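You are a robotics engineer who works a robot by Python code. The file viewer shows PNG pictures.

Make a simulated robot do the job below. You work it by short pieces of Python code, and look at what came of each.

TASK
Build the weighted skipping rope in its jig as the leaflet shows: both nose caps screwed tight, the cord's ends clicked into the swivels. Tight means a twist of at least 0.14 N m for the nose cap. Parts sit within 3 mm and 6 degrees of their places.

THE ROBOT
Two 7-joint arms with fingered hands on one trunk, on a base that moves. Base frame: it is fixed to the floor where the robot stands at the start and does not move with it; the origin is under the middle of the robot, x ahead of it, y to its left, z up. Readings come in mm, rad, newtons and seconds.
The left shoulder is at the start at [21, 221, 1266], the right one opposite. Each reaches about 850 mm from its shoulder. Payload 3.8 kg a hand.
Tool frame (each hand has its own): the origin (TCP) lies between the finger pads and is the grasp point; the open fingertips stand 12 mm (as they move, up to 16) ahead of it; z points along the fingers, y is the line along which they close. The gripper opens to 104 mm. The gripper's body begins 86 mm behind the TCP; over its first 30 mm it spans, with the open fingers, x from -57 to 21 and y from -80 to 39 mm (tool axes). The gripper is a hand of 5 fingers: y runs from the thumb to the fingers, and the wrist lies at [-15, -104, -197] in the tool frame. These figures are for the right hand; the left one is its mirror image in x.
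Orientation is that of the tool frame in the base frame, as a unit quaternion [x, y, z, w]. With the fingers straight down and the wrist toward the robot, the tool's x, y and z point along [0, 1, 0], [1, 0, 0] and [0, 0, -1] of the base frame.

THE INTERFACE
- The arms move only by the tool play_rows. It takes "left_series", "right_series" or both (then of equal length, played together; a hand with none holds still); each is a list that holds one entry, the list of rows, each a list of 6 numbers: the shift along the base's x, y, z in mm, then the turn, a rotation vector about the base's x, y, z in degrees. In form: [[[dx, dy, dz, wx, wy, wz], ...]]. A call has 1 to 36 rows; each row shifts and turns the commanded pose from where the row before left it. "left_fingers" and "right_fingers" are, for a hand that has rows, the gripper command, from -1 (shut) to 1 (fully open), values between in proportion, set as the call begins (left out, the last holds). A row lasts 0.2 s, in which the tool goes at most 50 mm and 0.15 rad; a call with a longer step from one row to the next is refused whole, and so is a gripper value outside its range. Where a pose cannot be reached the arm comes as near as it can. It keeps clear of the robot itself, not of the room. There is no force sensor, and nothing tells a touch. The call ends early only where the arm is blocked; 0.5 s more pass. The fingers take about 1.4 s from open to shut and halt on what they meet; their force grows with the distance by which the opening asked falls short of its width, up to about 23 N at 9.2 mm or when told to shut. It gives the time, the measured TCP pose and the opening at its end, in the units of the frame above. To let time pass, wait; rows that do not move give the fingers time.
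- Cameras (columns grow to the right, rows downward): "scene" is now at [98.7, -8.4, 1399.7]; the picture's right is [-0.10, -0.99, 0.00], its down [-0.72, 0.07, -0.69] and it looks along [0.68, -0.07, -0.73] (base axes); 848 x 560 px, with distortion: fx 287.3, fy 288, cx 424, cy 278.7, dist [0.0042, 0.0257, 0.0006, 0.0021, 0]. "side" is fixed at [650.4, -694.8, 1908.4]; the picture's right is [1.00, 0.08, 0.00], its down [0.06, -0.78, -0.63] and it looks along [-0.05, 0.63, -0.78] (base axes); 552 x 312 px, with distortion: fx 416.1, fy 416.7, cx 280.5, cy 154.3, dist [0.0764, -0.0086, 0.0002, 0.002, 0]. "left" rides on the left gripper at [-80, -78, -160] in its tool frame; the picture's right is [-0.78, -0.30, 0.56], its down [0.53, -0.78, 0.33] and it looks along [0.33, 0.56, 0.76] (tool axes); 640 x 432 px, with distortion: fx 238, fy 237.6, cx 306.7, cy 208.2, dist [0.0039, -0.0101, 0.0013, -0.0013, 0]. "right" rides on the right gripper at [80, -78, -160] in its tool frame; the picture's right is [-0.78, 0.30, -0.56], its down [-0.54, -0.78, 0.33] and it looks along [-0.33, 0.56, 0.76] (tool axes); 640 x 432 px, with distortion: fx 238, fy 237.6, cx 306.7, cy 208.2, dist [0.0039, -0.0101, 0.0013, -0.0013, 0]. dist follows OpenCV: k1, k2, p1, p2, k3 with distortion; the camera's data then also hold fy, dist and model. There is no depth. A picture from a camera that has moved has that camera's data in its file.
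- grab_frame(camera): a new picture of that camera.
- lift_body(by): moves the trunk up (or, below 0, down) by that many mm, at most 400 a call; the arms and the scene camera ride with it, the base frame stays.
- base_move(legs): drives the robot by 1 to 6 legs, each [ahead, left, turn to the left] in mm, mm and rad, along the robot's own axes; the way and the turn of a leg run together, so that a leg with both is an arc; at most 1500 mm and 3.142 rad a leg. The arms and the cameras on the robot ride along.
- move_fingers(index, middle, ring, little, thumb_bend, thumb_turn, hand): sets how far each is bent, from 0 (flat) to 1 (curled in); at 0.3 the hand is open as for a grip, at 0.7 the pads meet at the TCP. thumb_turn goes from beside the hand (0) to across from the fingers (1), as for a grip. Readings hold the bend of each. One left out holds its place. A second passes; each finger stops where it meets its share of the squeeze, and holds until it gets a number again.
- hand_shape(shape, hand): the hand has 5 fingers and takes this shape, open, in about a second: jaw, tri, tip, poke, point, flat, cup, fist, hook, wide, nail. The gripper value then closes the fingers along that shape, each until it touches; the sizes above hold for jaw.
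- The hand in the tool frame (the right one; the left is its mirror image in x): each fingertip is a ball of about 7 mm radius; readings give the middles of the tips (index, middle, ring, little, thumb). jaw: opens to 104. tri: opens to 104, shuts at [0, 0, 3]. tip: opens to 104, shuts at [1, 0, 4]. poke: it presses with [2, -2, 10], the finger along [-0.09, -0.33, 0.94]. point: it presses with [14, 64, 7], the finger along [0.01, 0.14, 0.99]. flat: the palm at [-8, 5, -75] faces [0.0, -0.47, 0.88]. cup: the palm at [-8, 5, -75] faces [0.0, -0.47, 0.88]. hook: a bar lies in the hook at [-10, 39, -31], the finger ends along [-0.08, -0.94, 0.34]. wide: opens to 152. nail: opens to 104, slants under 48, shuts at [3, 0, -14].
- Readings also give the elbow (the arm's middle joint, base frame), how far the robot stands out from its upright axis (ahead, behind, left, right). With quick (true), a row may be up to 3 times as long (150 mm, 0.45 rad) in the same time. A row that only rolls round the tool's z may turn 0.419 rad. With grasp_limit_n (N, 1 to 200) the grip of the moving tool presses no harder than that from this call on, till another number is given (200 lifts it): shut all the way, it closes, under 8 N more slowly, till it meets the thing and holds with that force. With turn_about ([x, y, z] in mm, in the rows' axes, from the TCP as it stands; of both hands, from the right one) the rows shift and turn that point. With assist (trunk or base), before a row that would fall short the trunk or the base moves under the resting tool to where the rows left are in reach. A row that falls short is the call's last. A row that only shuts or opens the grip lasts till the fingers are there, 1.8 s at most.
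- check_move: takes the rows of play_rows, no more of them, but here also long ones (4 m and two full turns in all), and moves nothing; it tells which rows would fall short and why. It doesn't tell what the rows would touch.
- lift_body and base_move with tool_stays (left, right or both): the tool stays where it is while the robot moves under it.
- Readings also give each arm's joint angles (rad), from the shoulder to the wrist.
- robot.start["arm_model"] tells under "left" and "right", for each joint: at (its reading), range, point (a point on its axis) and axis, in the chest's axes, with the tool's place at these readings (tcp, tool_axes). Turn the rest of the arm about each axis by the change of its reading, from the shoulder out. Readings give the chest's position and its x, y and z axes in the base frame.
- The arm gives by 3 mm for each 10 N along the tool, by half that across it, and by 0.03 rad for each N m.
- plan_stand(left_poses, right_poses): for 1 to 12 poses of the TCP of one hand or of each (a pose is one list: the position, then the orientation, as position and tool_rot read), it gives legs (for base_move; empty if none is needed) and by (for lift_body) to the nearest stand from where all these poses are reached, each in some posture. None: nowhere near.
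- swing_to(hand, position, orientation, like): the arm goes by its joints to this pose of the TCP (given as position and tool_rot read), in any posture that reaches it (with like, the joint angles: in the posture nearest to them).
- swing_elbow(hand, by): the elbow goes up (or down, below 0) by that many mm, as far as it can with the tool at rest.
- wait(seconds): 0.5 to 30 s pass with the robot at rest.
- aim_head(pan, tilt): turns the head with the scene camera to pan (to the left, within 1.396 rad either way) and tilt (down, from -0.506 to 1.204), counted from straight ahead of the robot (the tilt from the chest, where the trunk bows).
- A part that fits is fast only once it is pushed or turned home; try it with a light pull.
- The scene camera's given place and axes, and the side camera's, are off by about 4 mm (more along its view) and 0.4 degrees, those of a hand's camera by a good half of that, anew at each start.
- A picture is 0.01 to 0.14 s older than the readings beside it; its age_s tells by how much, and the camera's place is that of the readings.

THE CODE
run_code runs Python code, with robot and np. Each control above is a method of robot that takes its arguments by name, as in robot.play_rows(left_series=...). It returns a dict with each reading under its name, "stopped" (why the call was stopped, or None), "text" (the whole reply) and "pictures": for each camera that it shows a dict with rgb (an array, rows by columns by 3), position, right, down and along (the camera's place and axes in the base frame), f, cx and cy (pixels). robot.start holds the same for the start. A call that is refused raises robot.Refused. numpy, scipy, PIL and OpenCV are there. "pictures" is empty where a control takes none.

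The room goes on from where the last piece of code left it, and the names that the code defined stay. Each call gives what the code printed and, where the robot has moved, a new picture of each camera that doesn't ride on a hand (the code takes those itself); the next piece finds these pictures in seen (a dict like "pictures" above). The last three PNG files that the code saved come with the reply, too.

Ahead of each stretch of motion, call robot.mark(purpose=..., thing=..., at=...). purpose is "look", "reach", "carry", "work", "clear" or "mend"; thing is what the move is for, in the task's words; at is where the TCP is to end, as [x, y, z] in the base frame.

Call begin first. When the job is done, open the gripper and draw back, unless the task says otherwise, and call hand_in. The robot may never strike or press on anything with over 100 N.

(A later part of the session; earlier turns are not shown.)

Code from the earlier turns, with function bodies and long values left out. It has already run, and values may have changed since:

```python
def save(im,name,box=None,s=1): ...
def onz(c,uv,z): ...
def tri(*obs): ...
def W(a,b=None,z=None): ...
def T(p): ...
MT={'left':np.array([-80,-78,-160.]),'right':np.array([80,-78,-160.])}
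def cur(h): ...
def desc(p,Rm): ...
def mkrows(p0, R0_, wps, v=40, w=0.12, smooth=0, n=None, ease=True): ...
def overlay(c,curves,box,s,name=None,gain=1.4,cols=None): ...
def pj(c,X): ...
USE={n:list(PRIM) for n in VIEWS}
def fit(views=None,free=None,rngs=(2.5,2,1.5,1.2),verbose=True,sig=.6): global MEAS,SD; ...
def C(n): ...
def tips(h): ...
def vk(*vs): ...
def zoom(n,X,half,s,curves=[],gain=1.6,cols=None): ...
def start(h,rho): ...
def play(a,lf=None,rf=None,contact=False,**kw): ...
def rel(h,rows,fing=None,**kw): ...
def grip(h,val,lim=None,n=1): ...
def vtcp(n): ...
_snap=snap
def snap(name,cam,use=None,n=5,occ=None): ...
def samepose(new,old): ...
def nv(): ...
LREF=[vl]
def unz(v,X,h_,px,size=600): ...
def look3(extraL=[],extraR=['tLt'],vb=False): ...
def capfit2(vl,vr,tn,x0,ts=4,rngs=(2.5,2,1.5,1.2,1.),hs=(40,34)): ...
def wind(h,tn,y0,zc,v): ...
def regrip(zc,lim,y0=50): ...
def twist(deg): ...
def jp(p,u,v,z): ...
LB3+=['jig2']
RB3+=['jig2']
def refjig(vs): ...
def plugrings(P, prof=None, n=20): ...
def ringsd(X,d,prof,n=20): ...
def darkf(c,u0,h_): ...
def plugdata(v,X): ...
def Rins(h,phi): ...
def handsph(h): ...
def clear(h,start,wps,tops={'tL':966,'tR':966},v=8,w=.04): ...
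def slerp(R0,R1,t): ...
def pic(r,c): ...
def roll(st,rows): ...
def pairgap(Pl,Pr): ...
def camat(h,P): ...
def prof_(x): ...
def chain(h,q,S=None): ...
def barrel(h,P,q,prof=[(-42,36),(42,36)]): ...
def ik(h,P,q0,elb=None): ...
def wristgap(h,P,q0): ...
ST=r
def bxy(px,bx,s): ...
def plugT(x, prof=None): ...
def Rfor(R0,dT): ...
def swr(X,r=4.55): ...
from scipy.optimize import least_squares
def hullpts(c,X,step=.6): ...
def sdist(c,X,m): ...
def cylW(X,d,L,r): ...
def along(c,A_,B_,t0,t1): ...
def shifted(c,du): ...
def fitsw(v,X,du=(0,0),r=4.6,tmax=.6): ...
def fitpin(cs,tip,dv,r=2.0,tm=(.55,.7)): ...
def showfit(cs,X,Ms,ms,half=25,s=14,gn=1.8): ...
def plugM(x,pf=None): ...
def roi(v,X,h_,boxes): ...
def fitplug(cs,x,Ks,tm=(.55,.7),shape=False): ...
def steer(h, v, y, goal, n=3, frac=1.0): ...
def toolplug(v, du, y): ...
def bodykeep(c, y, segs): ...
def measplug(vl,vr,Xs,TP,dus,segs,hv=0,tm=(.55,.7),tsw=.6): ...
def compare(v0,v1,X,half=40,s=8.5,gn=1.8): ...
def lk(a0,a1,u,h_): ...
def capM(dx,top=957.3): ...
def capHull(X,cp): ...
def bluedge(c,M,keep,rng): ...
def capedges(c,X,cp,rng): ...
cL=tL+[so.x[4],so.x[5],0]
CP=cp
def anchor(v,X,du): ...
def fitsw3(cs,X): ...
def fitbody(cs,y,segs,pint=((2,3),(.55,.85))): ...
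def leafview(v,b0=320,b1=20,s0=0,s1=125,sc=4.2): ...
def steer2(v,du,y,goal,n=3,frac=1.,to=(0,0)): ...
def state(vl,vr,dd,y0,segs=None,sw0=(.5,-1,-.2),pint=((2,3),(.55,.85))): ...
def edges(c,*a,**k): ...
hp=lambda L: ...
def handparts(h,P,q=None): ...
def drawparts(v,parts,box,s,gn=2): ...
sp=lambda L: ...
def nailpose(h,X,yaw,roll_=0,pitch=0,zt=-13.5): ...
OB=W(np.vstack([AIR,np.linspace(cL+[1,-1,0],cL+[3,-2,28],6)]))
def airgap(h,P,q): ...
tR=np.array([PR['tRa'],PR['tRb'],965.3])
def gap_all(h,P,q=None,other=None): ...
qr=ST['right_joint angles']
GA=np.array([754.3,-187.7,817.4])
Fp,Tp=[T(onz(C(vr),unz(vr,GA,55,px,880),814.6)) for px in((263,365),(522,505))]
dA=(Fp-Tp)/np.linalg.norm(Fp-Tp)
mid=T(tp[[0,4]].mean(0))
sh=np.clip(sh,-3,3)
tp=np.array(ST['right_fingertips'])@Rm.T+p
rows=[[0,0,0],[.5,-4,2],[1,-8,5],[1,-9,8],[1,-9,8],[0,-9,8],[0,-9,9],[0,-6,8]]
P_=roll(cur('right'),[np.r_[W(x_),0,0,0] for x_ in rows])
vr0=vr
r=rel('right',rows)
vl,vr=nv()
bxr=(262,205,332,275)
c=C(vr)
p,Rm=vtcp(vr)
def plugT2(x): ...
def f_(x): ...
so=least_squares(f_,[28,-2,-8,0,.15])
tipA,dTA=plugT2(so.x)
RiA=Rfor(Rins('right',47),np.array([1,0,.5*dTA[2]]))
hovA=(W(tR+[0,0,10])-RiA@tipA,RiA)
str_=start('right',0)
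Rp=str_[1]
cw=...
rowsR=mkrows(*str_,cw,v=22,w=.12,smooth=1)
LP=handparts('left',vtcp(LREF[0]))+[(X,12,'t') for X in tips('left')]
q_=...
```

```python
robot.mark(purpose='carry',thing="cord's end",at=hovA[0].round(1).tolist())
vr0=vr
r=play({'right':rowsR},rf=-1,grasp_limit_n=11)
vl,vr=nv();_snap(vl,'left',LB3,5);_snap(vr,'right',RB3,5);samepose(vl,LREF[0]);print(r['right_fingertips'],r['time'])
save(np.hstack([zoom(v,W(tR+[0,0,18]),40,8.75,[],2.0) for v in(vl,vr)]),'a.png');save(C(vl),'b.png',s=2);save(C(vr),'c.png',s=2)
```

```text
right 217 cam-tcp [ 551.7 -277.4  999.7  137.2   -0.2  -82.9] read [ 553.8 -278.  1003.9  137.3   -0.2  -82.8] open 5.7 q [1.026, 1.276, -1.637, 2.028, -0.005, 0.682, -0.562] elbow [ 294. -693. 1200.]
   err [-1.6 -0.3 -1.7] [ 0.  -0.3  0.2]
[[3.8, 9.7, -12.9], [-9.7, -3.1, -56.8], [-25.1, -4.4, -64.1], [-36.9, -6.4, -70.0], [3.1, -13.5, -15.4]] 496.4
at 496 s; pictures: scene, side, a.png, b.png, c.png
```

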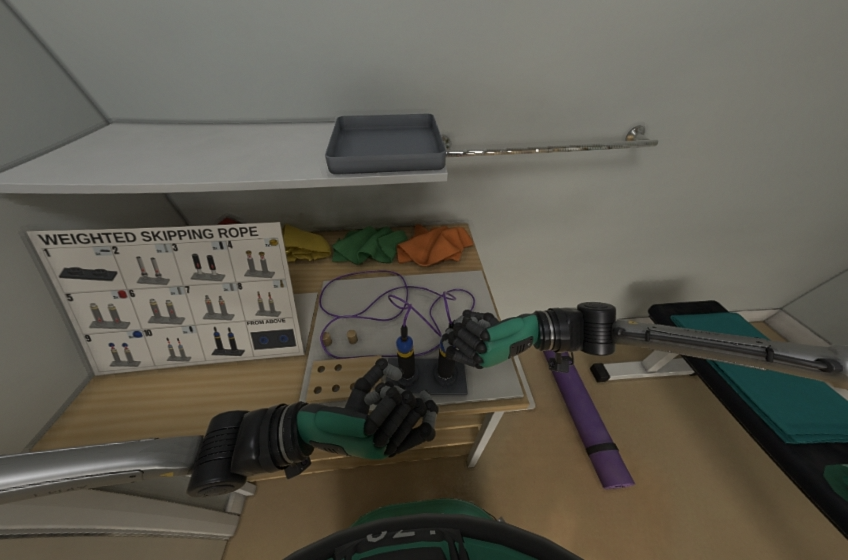

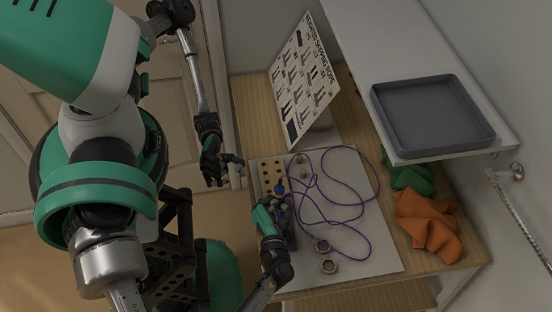

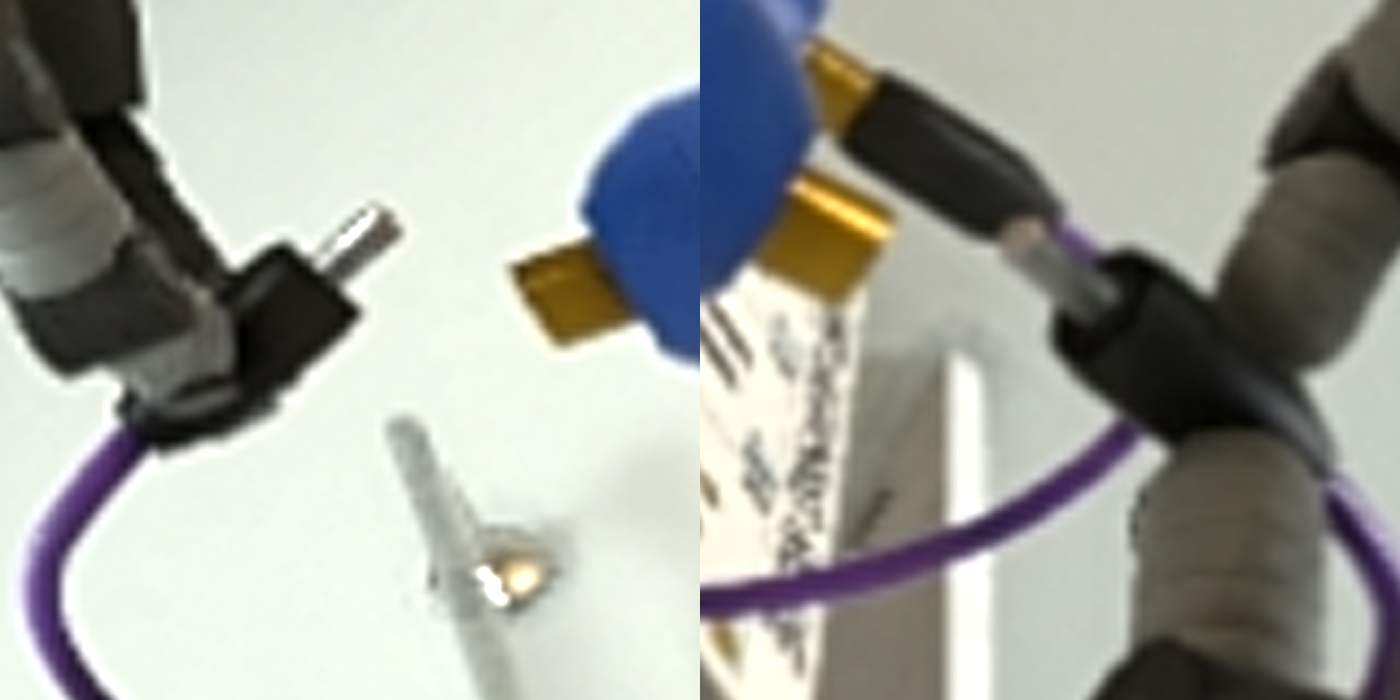

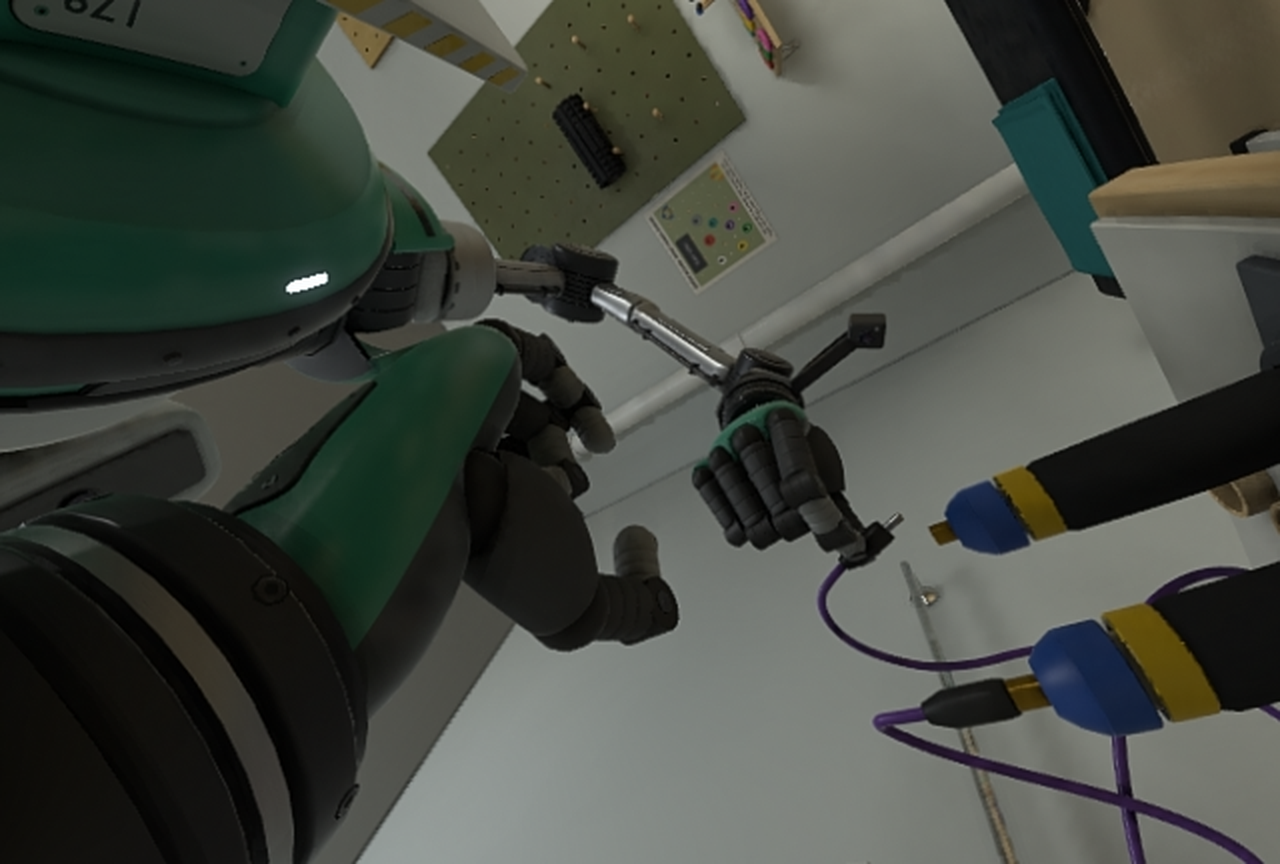

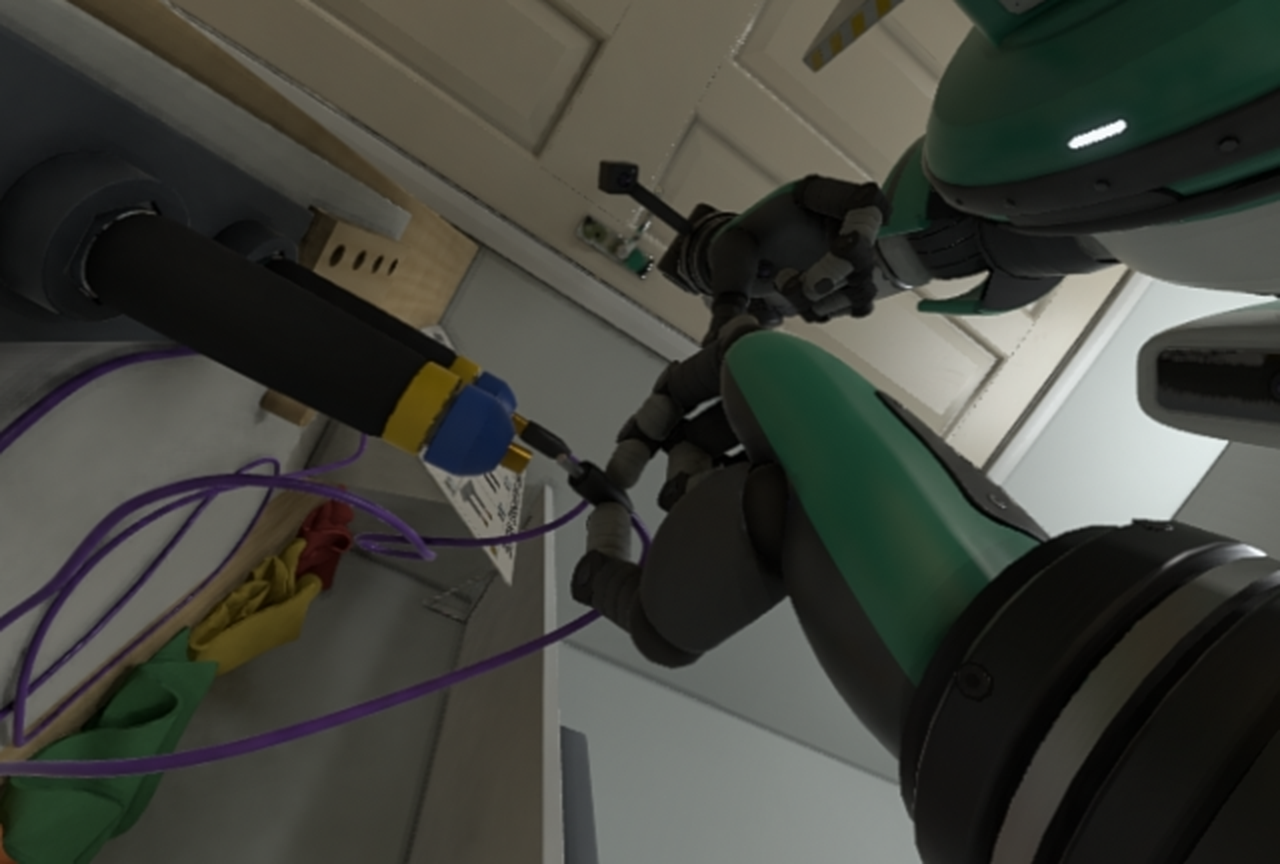

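```python
X0=tR+[0,0,18]
d0=[unz(v,X0,40,px,700)-pj(C(v),W(tR)[None])[0] for v,px in((vl,(538,305)),(vr,(866,255-0)))];d0[1]=unz(vr,X0,40,(166,252),700)-pj(C(vr),W(tR)[None])[0];print(d0)
cl,dul,ml,el=fitsw(vl,tR,d0[0]);cr,dur,mr,er=fitsw(vr,tR,d0[1]);print(dul,el,dur,er)
pts={}
for nme,pl,pr_ in(('tip',(388,217),(320,237)),('face',(322,277),(397,305)),('tail',(138,432),(625,480))):
    X,e=tri((cl,unz(vl,X0,40,pl,700)),(cr,unz(vr,X0,40,pr_,700)));pts[nme]=T(X);print(nme,(T(X)-tR).round(1),e)
dv=pts['tip']-pts['tail'];y0=np.r_[pts['tip'],dv[:2]/-dv[2]];print(np.linalg.norm(dv),np.degrees(np.arctan(y0[3:])))
cL0=cL.copy();cL=tR.copy()
SEGR=[[(1,.25,.55),(-1,.25,.42)],[(1,.22,.4),(-1,.22,.5),(1,.8,.97)]]
y,ms=fitbody([cl,cr],y0,SEGR,((-2,.8),(2,3)))
save(showfit([cl,cr],X0,list(plugM(y)[:2])+[cylW(W(tR),[0,0,1],7,4.6)],[m+[w_] for m,w_ in zip(ms,(ml,mr))],40,8.75,2.2),'a.png');print(toolplug(vr,dur,y))
```

```text
[array([1.64012088, 0.73651029]), array([-0.13744901, -0.34534223])]
[0.90587983 0.90114108] 0.11826810756338091 [-0.17635214  0.4690872 ] 0.17247986873521076
tip [-10.4  -8.6   8.3] [[-0.1, 0.0], [-0.1, -0.0]]
face [-7.7 -6.1 17.3] [[-0.1, -0.0], [-0.1, -0.0]]
tail [-1.4 -0.2 43.9] [[-1.2, -0.3], [-1.5, -0.0]]
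37.66390845358458 [-14.16931108 -13.26438312]
tip [-9.59 -9.98  8.59] face [-7.77 -6.16 17.65] lean [-11.3 -22.9] 0.23
(array([ 28.17100299,  -3.54913224, -17.46322713]), array([ 0.94956348, -0.12312475, -0.28839122]))
at 496 s; pictures: a.png
```

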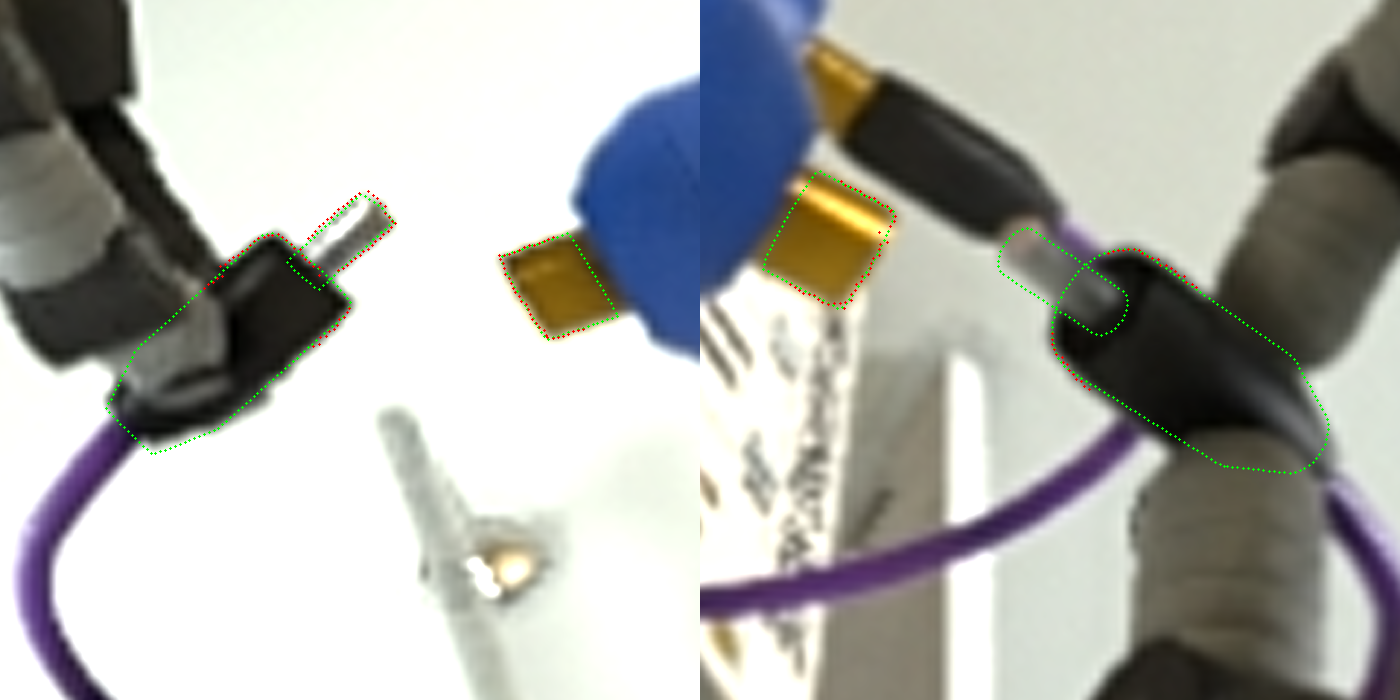

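```python
def fitbody2(cs,y,segs,pint,extra=[]):
    y=np.array(y,float)
    for rng in(2,1.5,1.2,1.2):
        Mp,Mb,d=plugM(y);mp=[edges(c,Mp,along(c,W(y[:3]),W(y[:3])-10*d,*t_),min(rng,1.5)) if t_[0]<1 else np.zeros((0,2)) for c,t_ in zip(cs,pint)];mb=[edges(c,Mb,bodykeep(c,y,s),rng,mn=6) for c,s in zip(cs,segs)]
        def f(y):
            Mp,Mb,d=plugM(y);return np.concatenate([sdist(c,Mp,m) for c,m in zip(cs,mp) if len(m)]+[sdist(c,Mb,m) for c,m in zip(cs,mb) if len(m)]+[np.tile(pj(cs[i],(W(y[:3])-s_*d)[None])[0]-u_,4) for i,s_,u_ in extra])
        y=least_squares(f,y,loss='soft_l1',f_scale=.3).x
    d=T(plugM(y)[2]);print('tip',(y[:3]-cL).round(2),'face',(y[:3]-10*d-cL).round(2),'lean',np.degrees(np.arctan(y[3:5])).round(1),np.abs(f(y)).mean().round(2),[len(m) for m in mp+mb]);return y,[[a_,b_] for a_,b_ in zip(mp,mb)]
ex=[(0,37.3,unz(vl,X0,40,(139,432),700)),(1,37.3,unz(vr,X0,40,(618,476),700)),(1,0,unz(vr,X0,40,(320,237),700))]
SEGR=[[(1,.25,.52),(-1,.25,.52)],[(1,.22,.42),(-1,.22,.42),(-1,.8,.98),(1,.8,.98)]]
y,ms=fitbody2([cl,cr],y0,SEGR,((-2,.8),(2,3)),ex)
save(showfit([cl,cr],X0,list(plugM(y)[:2])+[cylW(W(tR),[0,0,1],7,4.6)],[m+[w_] for m,w_ in zip(ms,(ml,mr))],40,8.75,2.2),'a.png');print(toolplug(vr,dur,y))
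```

```text
tip [-10.36  -8.48   8.03] face [-7.98 -6.06 17.44] lean [-14.2 -14.5] 0.32 [35, 0, 52, 48]
(array([ 28.6437188 ,  -1.96329234, -16.82237264]), array([ 0.97530069,  0.01359962, -0.22046227]))
at 496 s; pictures: a.png
```

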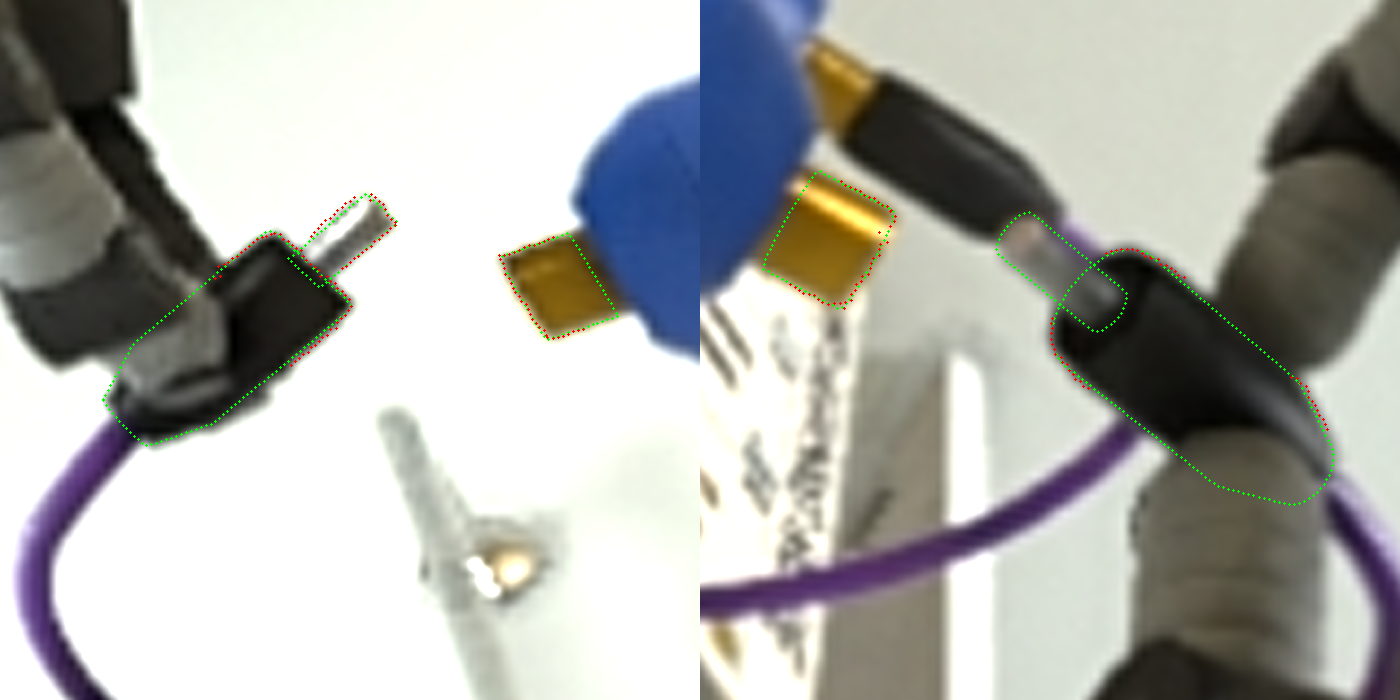

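```python
TPA=toolplug(vr,dur,y)
rows=steer2(vr,dur,y,tR+[0,0,7],4)+[[0,0,-3.7,0,0,0]]
t1=robot.check_move(right_series=[rows])['text'];assert 'every row is in reach' in t1,t1
print([gap_all('right',P,ST['right_joint angles'],LP) for P in roll(cur('right'),rows)])
robot.mark(purpose='carry',thing="cord's end",at=(vtcp(vr)[0]+np.sum(rows,0)[:3]).round(1).tolist())
r=play({'right':rows})
vl,vr=nv();_snap(vl,'left',LB3,6);_snap(vr,'right',RB3,6);samepose(vl,LREF[0]);print(r['right_fingertips'],r['time'])
save(np.hstack([zoom(v,W(X0),40,8.75,[],2.0) for v in(vl,vr)]),'a.png')
```

```text
tool [ 28.6  -2.  -16.8] [ 0.98  0.01 -0.22] shift [3.2 1.2 4.3] turn [ 14.2 -13.9   0. ]
[{'air': 58, 'handle': 29, 'other': 66}, {'air': 57, 'handle': 29, 'other': 67}, {'air': 56, 'handle': 29, 'other': 68}, {'air': 55, 'handle': 29, 'other': 69}, {'air': 55, 'handle': 26, 'other': 71}]
right 218 cam-tcp [ 556.6 -275.9 1001.9  137.2   -0.8 -102.8] read [ 557.5 -275.5 1004.1  137.3   -0.8 -103.1] open 5.7 q [0.85, 1.147, -1.583, 1.834, 0.227, 0.955, -1.061] elbow [ 304. -675. 1164.]
   err [ 0.4 -0.  -0.1] [-0.  -0.5  0.3]
[[3.8, 9.7, -12.9], [-9.7, -3.1, -56.8], [-25.1, -4.4, -64.1], [-36.9, -6.4, -70.0], [2.1, -12.8, -15.1]] 497.7
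at 498 s; pictures: scene, side, a.png
```

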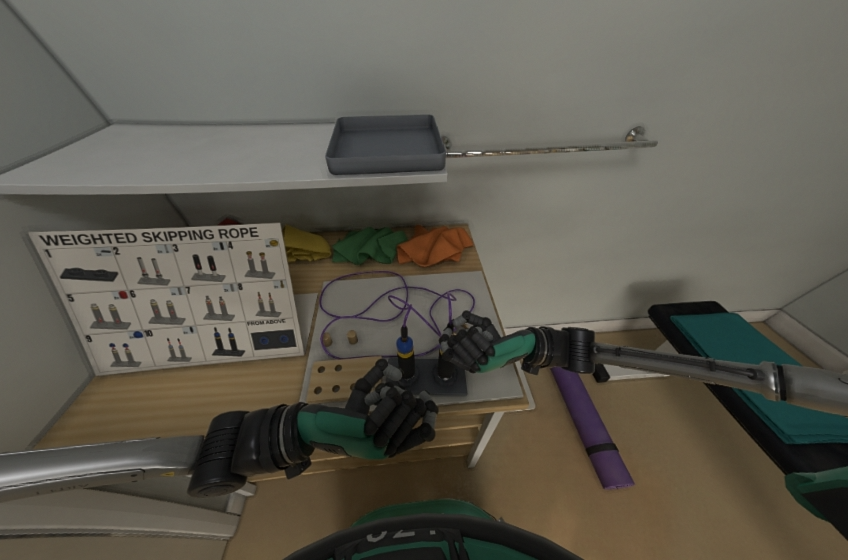

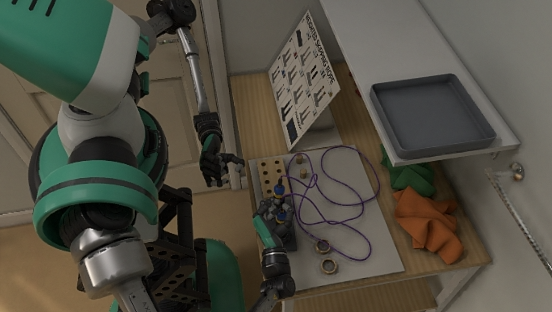

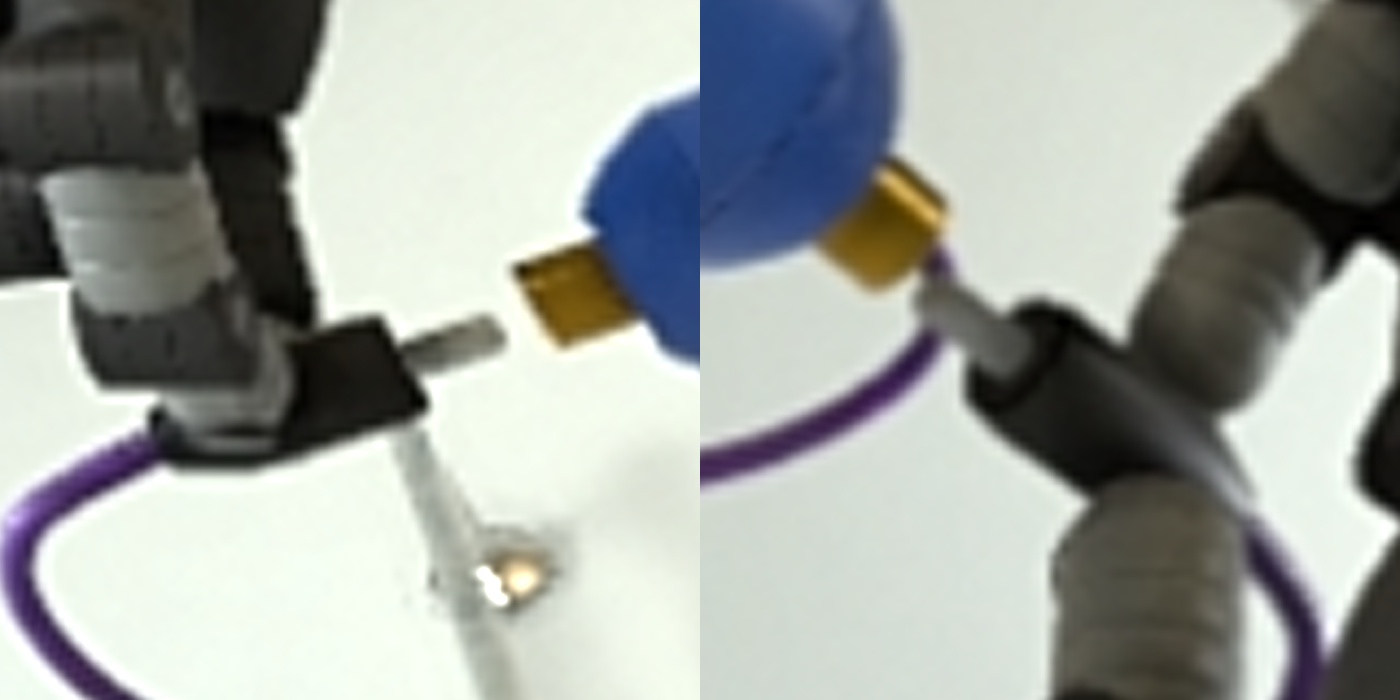

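```python
d0=unz(vr,X0,40,(205,245),700)-pj(C(vr),W(tR)[None])[0]
cl,dul,ml,el=fitsw(vl,tR,dul);cr,dur,mr,er=fitsw(vr,tR,d0);print(dul,el,dur,er)
def predict(v,du,TP):
    c=C(v);p,Rm=vtcp(v);Xw=p+Rm@TP[0];z=(Xw-c['position'])@c['along'];Xw=Xw-(np.array(c['right'])*du[0]+np.array(c['down'])*du[1])*z/c['f'];d=T(Rm@TP[1]);return np.r_[T(Xw),d[:2]/-d[2]]
y0=predict(vr,dur,TPA);print((y0[:3]-tR).round(1),np.degrees(y0[3:]).round(1))
SEGR=[[(1,.25,.40),(-1,.25,.40),(1,.45,.98),(-1,.93,.98)],[(1,.22,.42),(-1,.22,.42),(-1,.8,.98),(1,.42,.55)]]
ex=[(0,37.3,unz(vl,X0,40,(157,445),700)),(1,37.3,unz(vr,X0,40,(540,518),700))]
y,ms=fitbody2([cl,cr],y0,SEGR,((-2,.8),(2,3)),ex)
save(showfit([cl,cr],X0,list(plugM(y)[:2])+[cylW(W(tR),[0,0,1],7,4.6)],[m+[w_] for m,w_ in zip(ms,(ml,mr))],36,9.7,2.0),'a.png');print(toolplug(vr,dur,y))
```

```text
[1.22804691 0.97512029] 0.06370611014581136 [-0.04759026  1.75037168] 0.16706840544007268
[1.2 0.7 4.3] [0.1 0. ]
tip [ 1.76 -0.43  4.36] face [ 1.43 -0.23 14.36] lean [ 1.9 -1.2] 0.26 [39, 0, 52, 56]
(array([ 28.46536764,  -3.16671849, -17.21466708]), array([ 0.97639822, -0.02337774, -0.21470909]))
at 498 s; pictures: a.png
```

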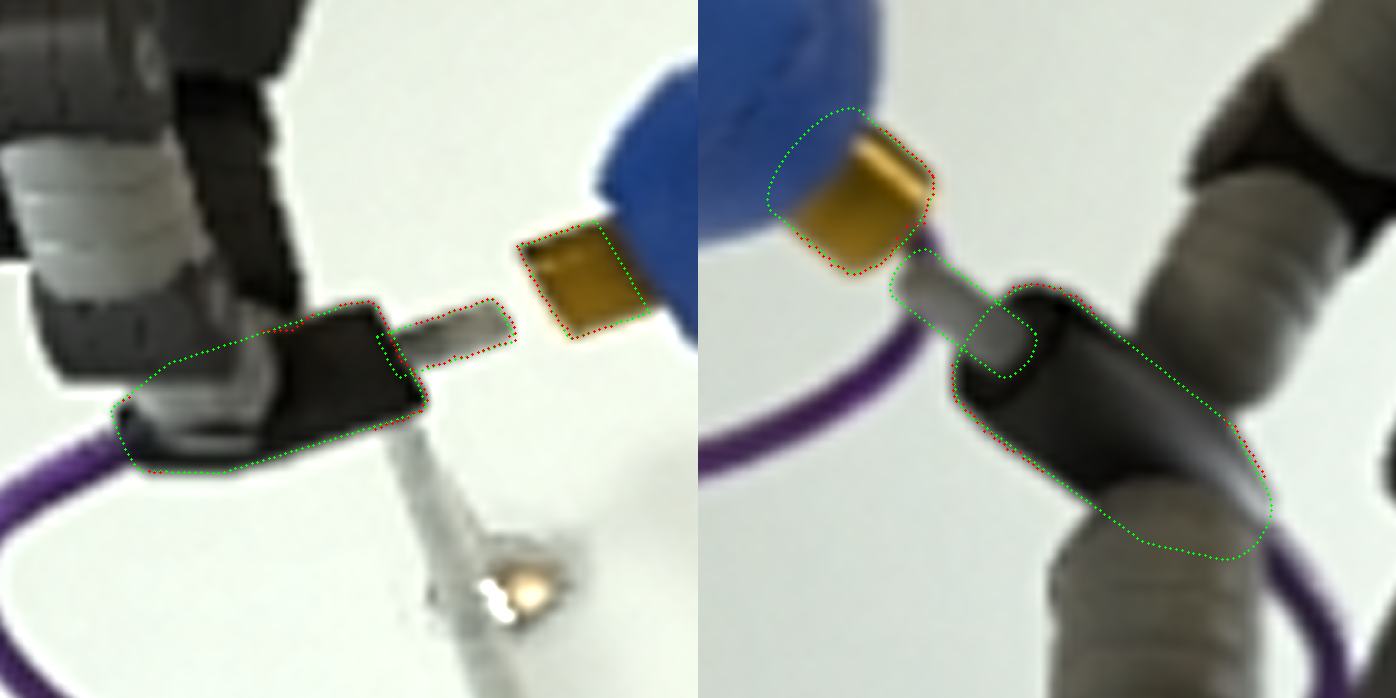

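```python
TPA=toolplug(vr,dur,y)
mm=[capedges(c,tR,CP,2.5) for c in(cl,cr)]
so=least_squares(lambda x:np.concatenate([sdist(c,capHull(tR+[x[0],x[1],0],CP+[x[2],0,x[2],0]),m) for c,m in zip((cl,cr),mm)]),[0,0,0],loss='soft_l1',f_scale=.2);print('cap axis vs swivel',so.x.round(2),np.abs(so.fun).mean().round(2));capR=so.x.copy()
r=rel('right',[[-1.0,.2,-1.5],[-.6,.1,-1.5]])
vl,vr=nv();_snap(vl,'left',LB3,6);_snap(vr,'right',RB3,6);samepose(vl,LREF[0]);print(r['right_fingertips'],r['time'])
def bestshift(v,Xs,du):
    o_=[fitsw(v,Xs,np.array(du)+[i,j]) for i in(-1.5,0,1.5) for j in(-1.5,0,1.5)];return max(o_,key=lambda t:len(t[2])*(t[3]<.3)-20*t[3])
cl,dul,ml,el=fitsw(vl,tR,dul);cr,dur,mr,er=bestshift(vr,tR,dur);print(dul,el,dur,er)
y0=predict(vr,dur,TPA);print((y0[:3]-tR).round(1),np.degrees(y0[3:]).round(1))
y,ms=fitbody2([cl,cr],y0,SEGR,((.1,.8),(2,3)))
save(showfit([cl,cr],X0,list(plugM(y)[:2])+[cylW(W(tR),[0,0,1],7,4.6)],[m+[w_] for m,w_ in zip(ms,(ml,mr))],36,9.7,2.0),'a.png');print(toolplug(vr,dur,y))
```

```text
cap axis vs swivel [0.14 0.59 0.18] 0.24
right 219 cam-tcp [ 555.2 -275.3  998.2  137.3   -0.8 -102.7] read [ 555.3 -275.7  999.9  137.2   -0.8 -102.7] open 5.7 q [0.841, 1.143, -1.583, 1.829, 0.225, 0.956, -1.068] elbow [ 305. -675. 1166.]
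   err [ 0.3  0.3 -0.7] [-0.1 -0.3  0.4]
[[3.8, 9.7, -12.9], [-9.7, -3.1, -56.8], [-25.1, -4.4, -64.1], [-36.9, -6.4, -70.0], [2.1, -12.8, -15.1]] 498.6
[1.16448984 0.72354725] 0.12912882258990369 [0.02563154 1.53137486] 0.14110006890987387
[0.5 0.  0.7] [ 1.8 -1.3]
tip [ 0.99 -0.99  0.7 ] face [ 0.44 -0.37 10.67] lean [ 3.2 -3.6] 0.17 [27, 0, 54, 52]
(array([ 28.40542498,  -4.17886254, -17.6521638 ]), array([ 0.97143603, -0.06820114, -0.22728978]))
at 499 s; pictures: scene, side, a.png
```

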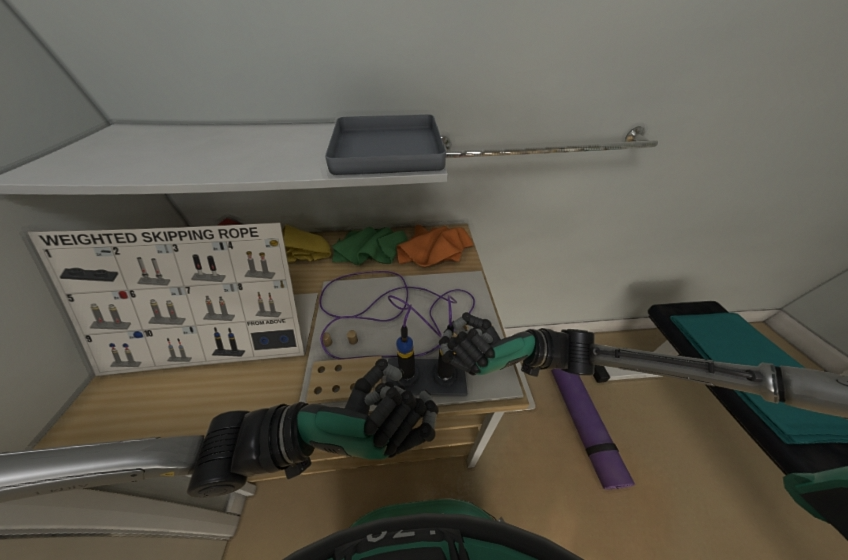

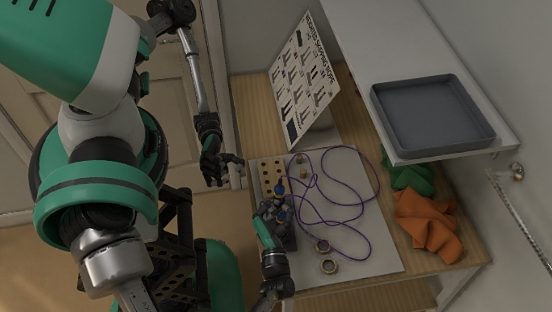

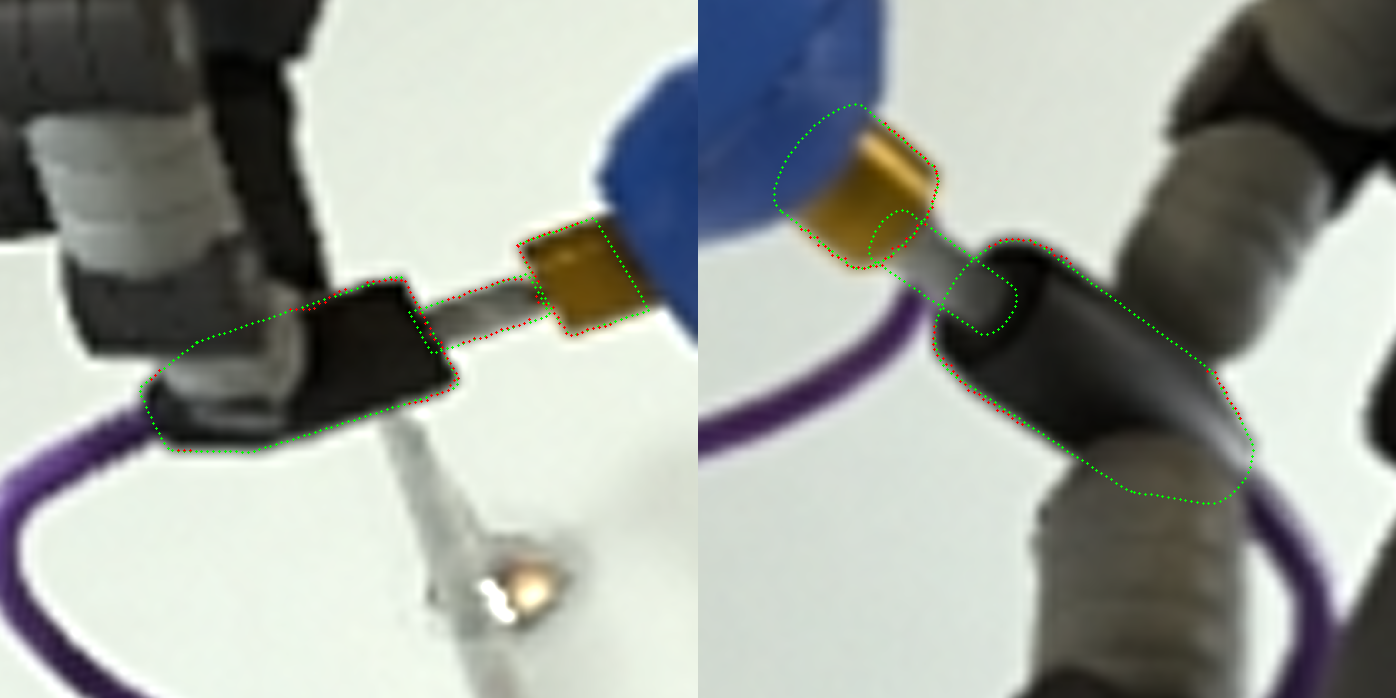

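```python
robot.mark(purpose='work',thing="cord's end",at=(vtcp(vr)[0]+[0,0,-11]).round(1).tolist())
vlq,vrq=vl,vr
r=rel('right',[[-.6,.5,-.5],[0,0,-1.7],[0,0,-1.7]],contact=True)
r=grip('right',-1,23)
vl,vr=nv();_snap(vl,'left',LB3,6);_snap(vr,'right',RB3,6);samepose(vl,LREF[0]);print(r['time'])
cL=tR+[capR[0],capR[1],0];CP=CP+[capR[2],0,capR[2],0]
def stateR(vl,vr,dd,y0,sw0=(0,-.5,-.2),pint=((.45,.8),(2,3)),segs=None,sw=True):
    A_=[anchor(v,cL,du) for v,du in zip((vl,vr),dd)];cs=[a_[0] for a_ in A_];dd=[a_[1] for a_ in A_];Ms=[];mw=[np.zeros((0,2))]*2
    if sw: xs,M_,mw=fitsw3(cs,cL+sw0);Ms=[M_]
    if y0 is None: y0=predict(vr,dd[1],TPA);print('pred',(y0[:3]-cL).round(1),np.degrees(y0[3:]).round(1))
    y,ms=fitbody2(cs,y0,segs or SEGR,pint);y,ms=fitbody2(cs,y,segs or SEGR,pint)
    save(showfit(cs,cL+[0,0,12],list(plugM(y)[:2])+Ms,[m+[w_] for m,w_ in zip(ms,mw)],36,9.7,2.0),'a.png');print(toolplug(vr,dd[1],y));return y,dd
y,dusR=stateR(vl,vr,[dul,dur],None)
```

```text
right 220 cam-tcp [ 554.4 -274.4  996.5  137.2   -0.8 -102.8] read [ 555.1 -275.5  998.   137.2   -0.8 -102.7] open 6.1 q [0.836, 1.134, -1.583, 1.822, 0.225, 0.958, -1.073] elbow [ 305. -675. 1164.]
   err [0.  0.7 1.6] [-0.  -0.4  0.3]
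right 221 cam-tcp [ 554.5 -274.7  995.9  137.2   -0.8 -102.7] read [ 555.9 -275.6  996.5  137.1   -0.8 -102.6] open 4.5 q [0.836, 1.134, -1.583, 1.82, 0.223, 0.956, -1.073] elbow [ 305. -675. 1164.]
   err [0.1 0.4 1.1] [-0.1 -0.3  0.3]
[[3.8, 9.7, -12.9], [-9.2, -3.5, -58.5], [-25.2, -4.0, -64.9], [-37.1, -5.9, -70.6], [0.1, -13.0, -15.0]]
500.5
L203 anchor [1.83 1.58] 0.21 105
R203 anchor [0.5  5.45] 0.24 134
swivel top [ 0.99  0.35 -0.05] 0.34
pred [-2.1  1.6 -2.9] [ 1.8 -1.2]
tip [ 1.32  0.03 -2.37] face [-0.41  0.88  7.45] lean [10. -5.] 0.19 [14, 0, 47, 57]
tip [ 1.33  0.02 -2.37] face [-0.4   0.89  7.44] lean [10. -5.] 0.19 [14, 0, 47, 57]
(array([ 28.23869958,  -6.71730273, -15.94178209]), array([ 0.97142908, -0.17205003, -0.1634758 ]))
at 501 s; pictures: scene, side, a.png
```

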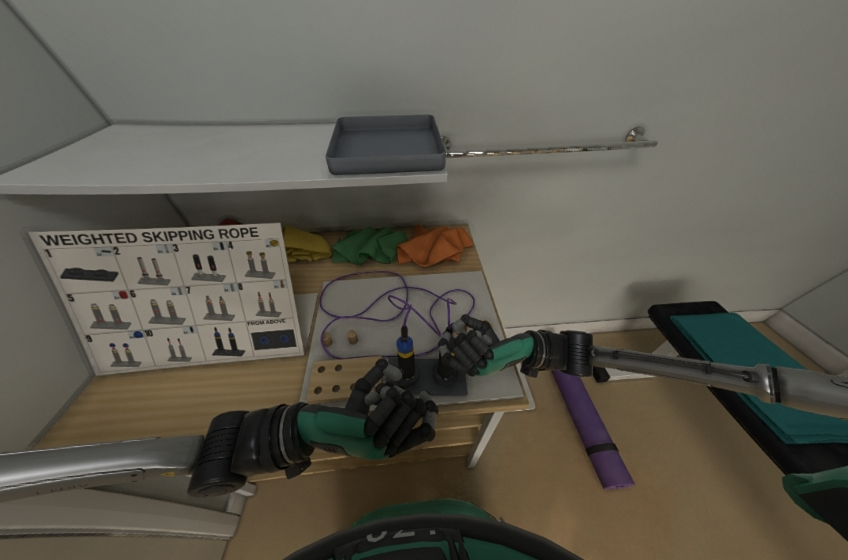

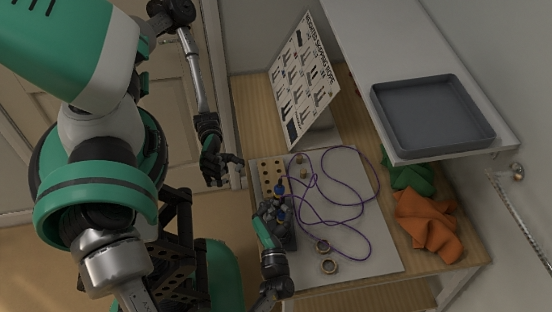

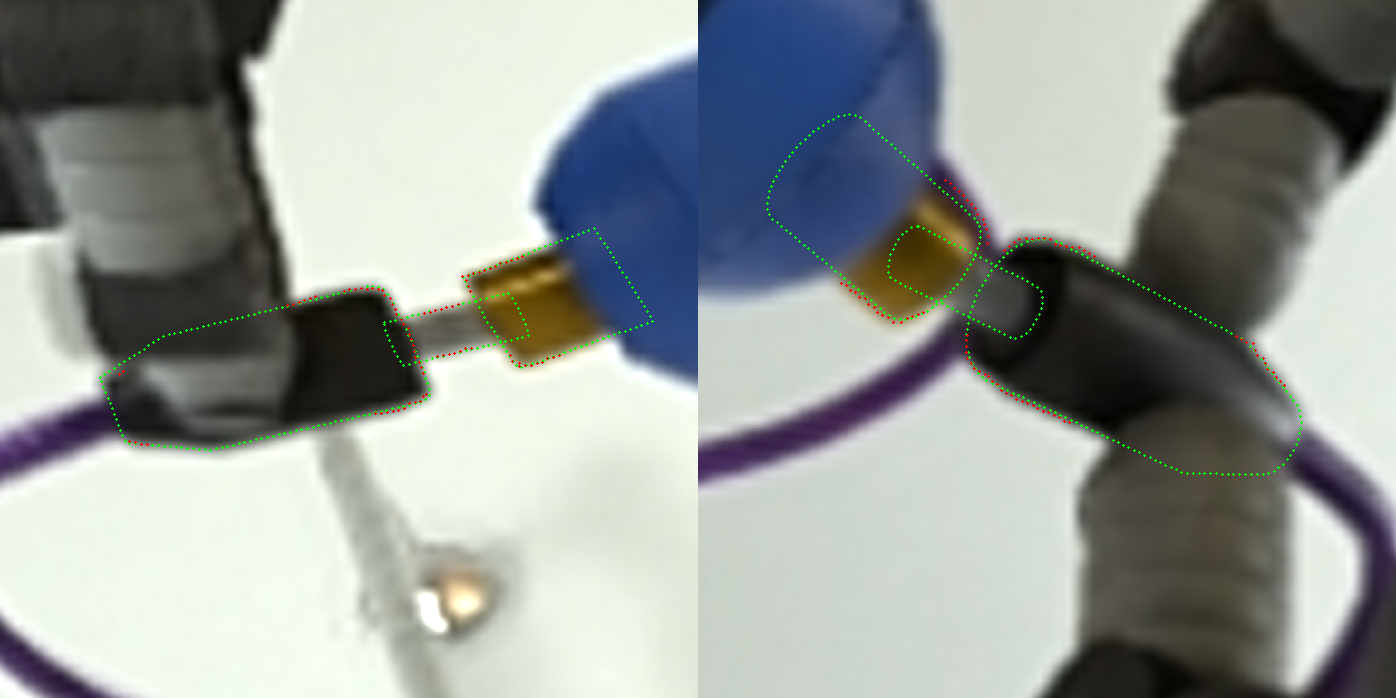

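```python
def capdelta(dd,ref):
    J=[];e=[]
    for v,du,d_0 in zip((vl,vr),dd,ref):
        c=C(v);X=cL-[0,0,15];Jm=np.array([pj(c,W(X+k)[None])[0]-pj(c,W(X)[None])[0] for k in np.eye(3)]).T;up=Jm[:,2]/np.linalg.norm(Jm[:,2]);n_=np.array([-up[1],up[0]]);J.append(n_@Jm[:,:2]);e.append(n_@(np.array(du)-d_0))
    return np.linalg.solve(np.array(J),e)
REFDU=[dul.copy(),dur.copy()];dl=capdelta(dusR,REFDU);print('cap moved',dl.round(1))
TPA=toolplug(vr,dusR[1],y)
rows=steer2(vr,dusR[1],y,[cL[0]-dl[0]*.85,cL[1]-dl[1]*.85,y[2]-1],4)
t1=robot.check_move(right_series=[rows])['text'];assert 'every row is in reach' in t1,t1
print(T(roll(cur('right'),rows)[-1][0]+roll(cur('right'),rows)[-1][1]@MT['right']).round(0))
r=play({'right':rows},contact=True)
vl,vr=nv();_snap(vl,'left',LB3,6);_snap(vr,'right',RB3,6);samepose(vl,LREF[0]);print(r['time'],r['right_fingertips'])
y,dusR=stateR(vl,vr,REFDU,None);print('cap moved',capdelta(dusR,REFDU).round(1))
```

```text
cap moved [ 1.7 -0.9]
tool [ 28.2  -6.7 -15.9] [ 0.97 -0.17 -0.16] shift [ 2.7 -2.  -0.8] turn [ 5. 10.  0.]
[ 501. -422.  878.]
right 222 cam-tcp [ 557.3 -277.1  994.3  137.    10.1  -99.6] read [ 559.1 -277.7  997.6  137.    10.   -99.8] open 4.1 q [0.817, 1.121, -1.583, 1.798, 0.305, 1.005, -0.955] elbow [ 307. -673. 1158.]
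   err [ 0.2 -0.   0.3] [ 0.2 -0.3  0.3]
502.2 [[3.5, 8.2, -13.5], [-9.2, -1.6, -59.5], [-26.3, -3.4, -66.0], [-37.2, -5.1, -71.3], [2.9, -12.5, -15.2]]
L204 anchor [1.18 0.74] 0.22 107
R204 anchor [ 1.29 -0.61] 0.2 133
swivel top [-0.72  1.03 -0.13] 0.27
pred [ 1.9 -1.2 -2.6] [-0.1  0.2]
tip [-0.32  0.55 -2.68] face [ 0.55 -0.39  7.24] lean [-5.   5.4] 0.2 [14, 0, 45, 58]
tip [-0.32  0.55 -2.69] face [ 0.55 -0.39  7.23] lean [-5.   5.4] 0.2 [14, 0, 45, 58]
(array([ 28.75233199,  -3.94123004, -16.29531986]), array([ 0.98621666, -0.04834744, -0.15823788]))
cap moved [-1.2  1.7]
at 503 s; pictures: scene, side, a.png
```

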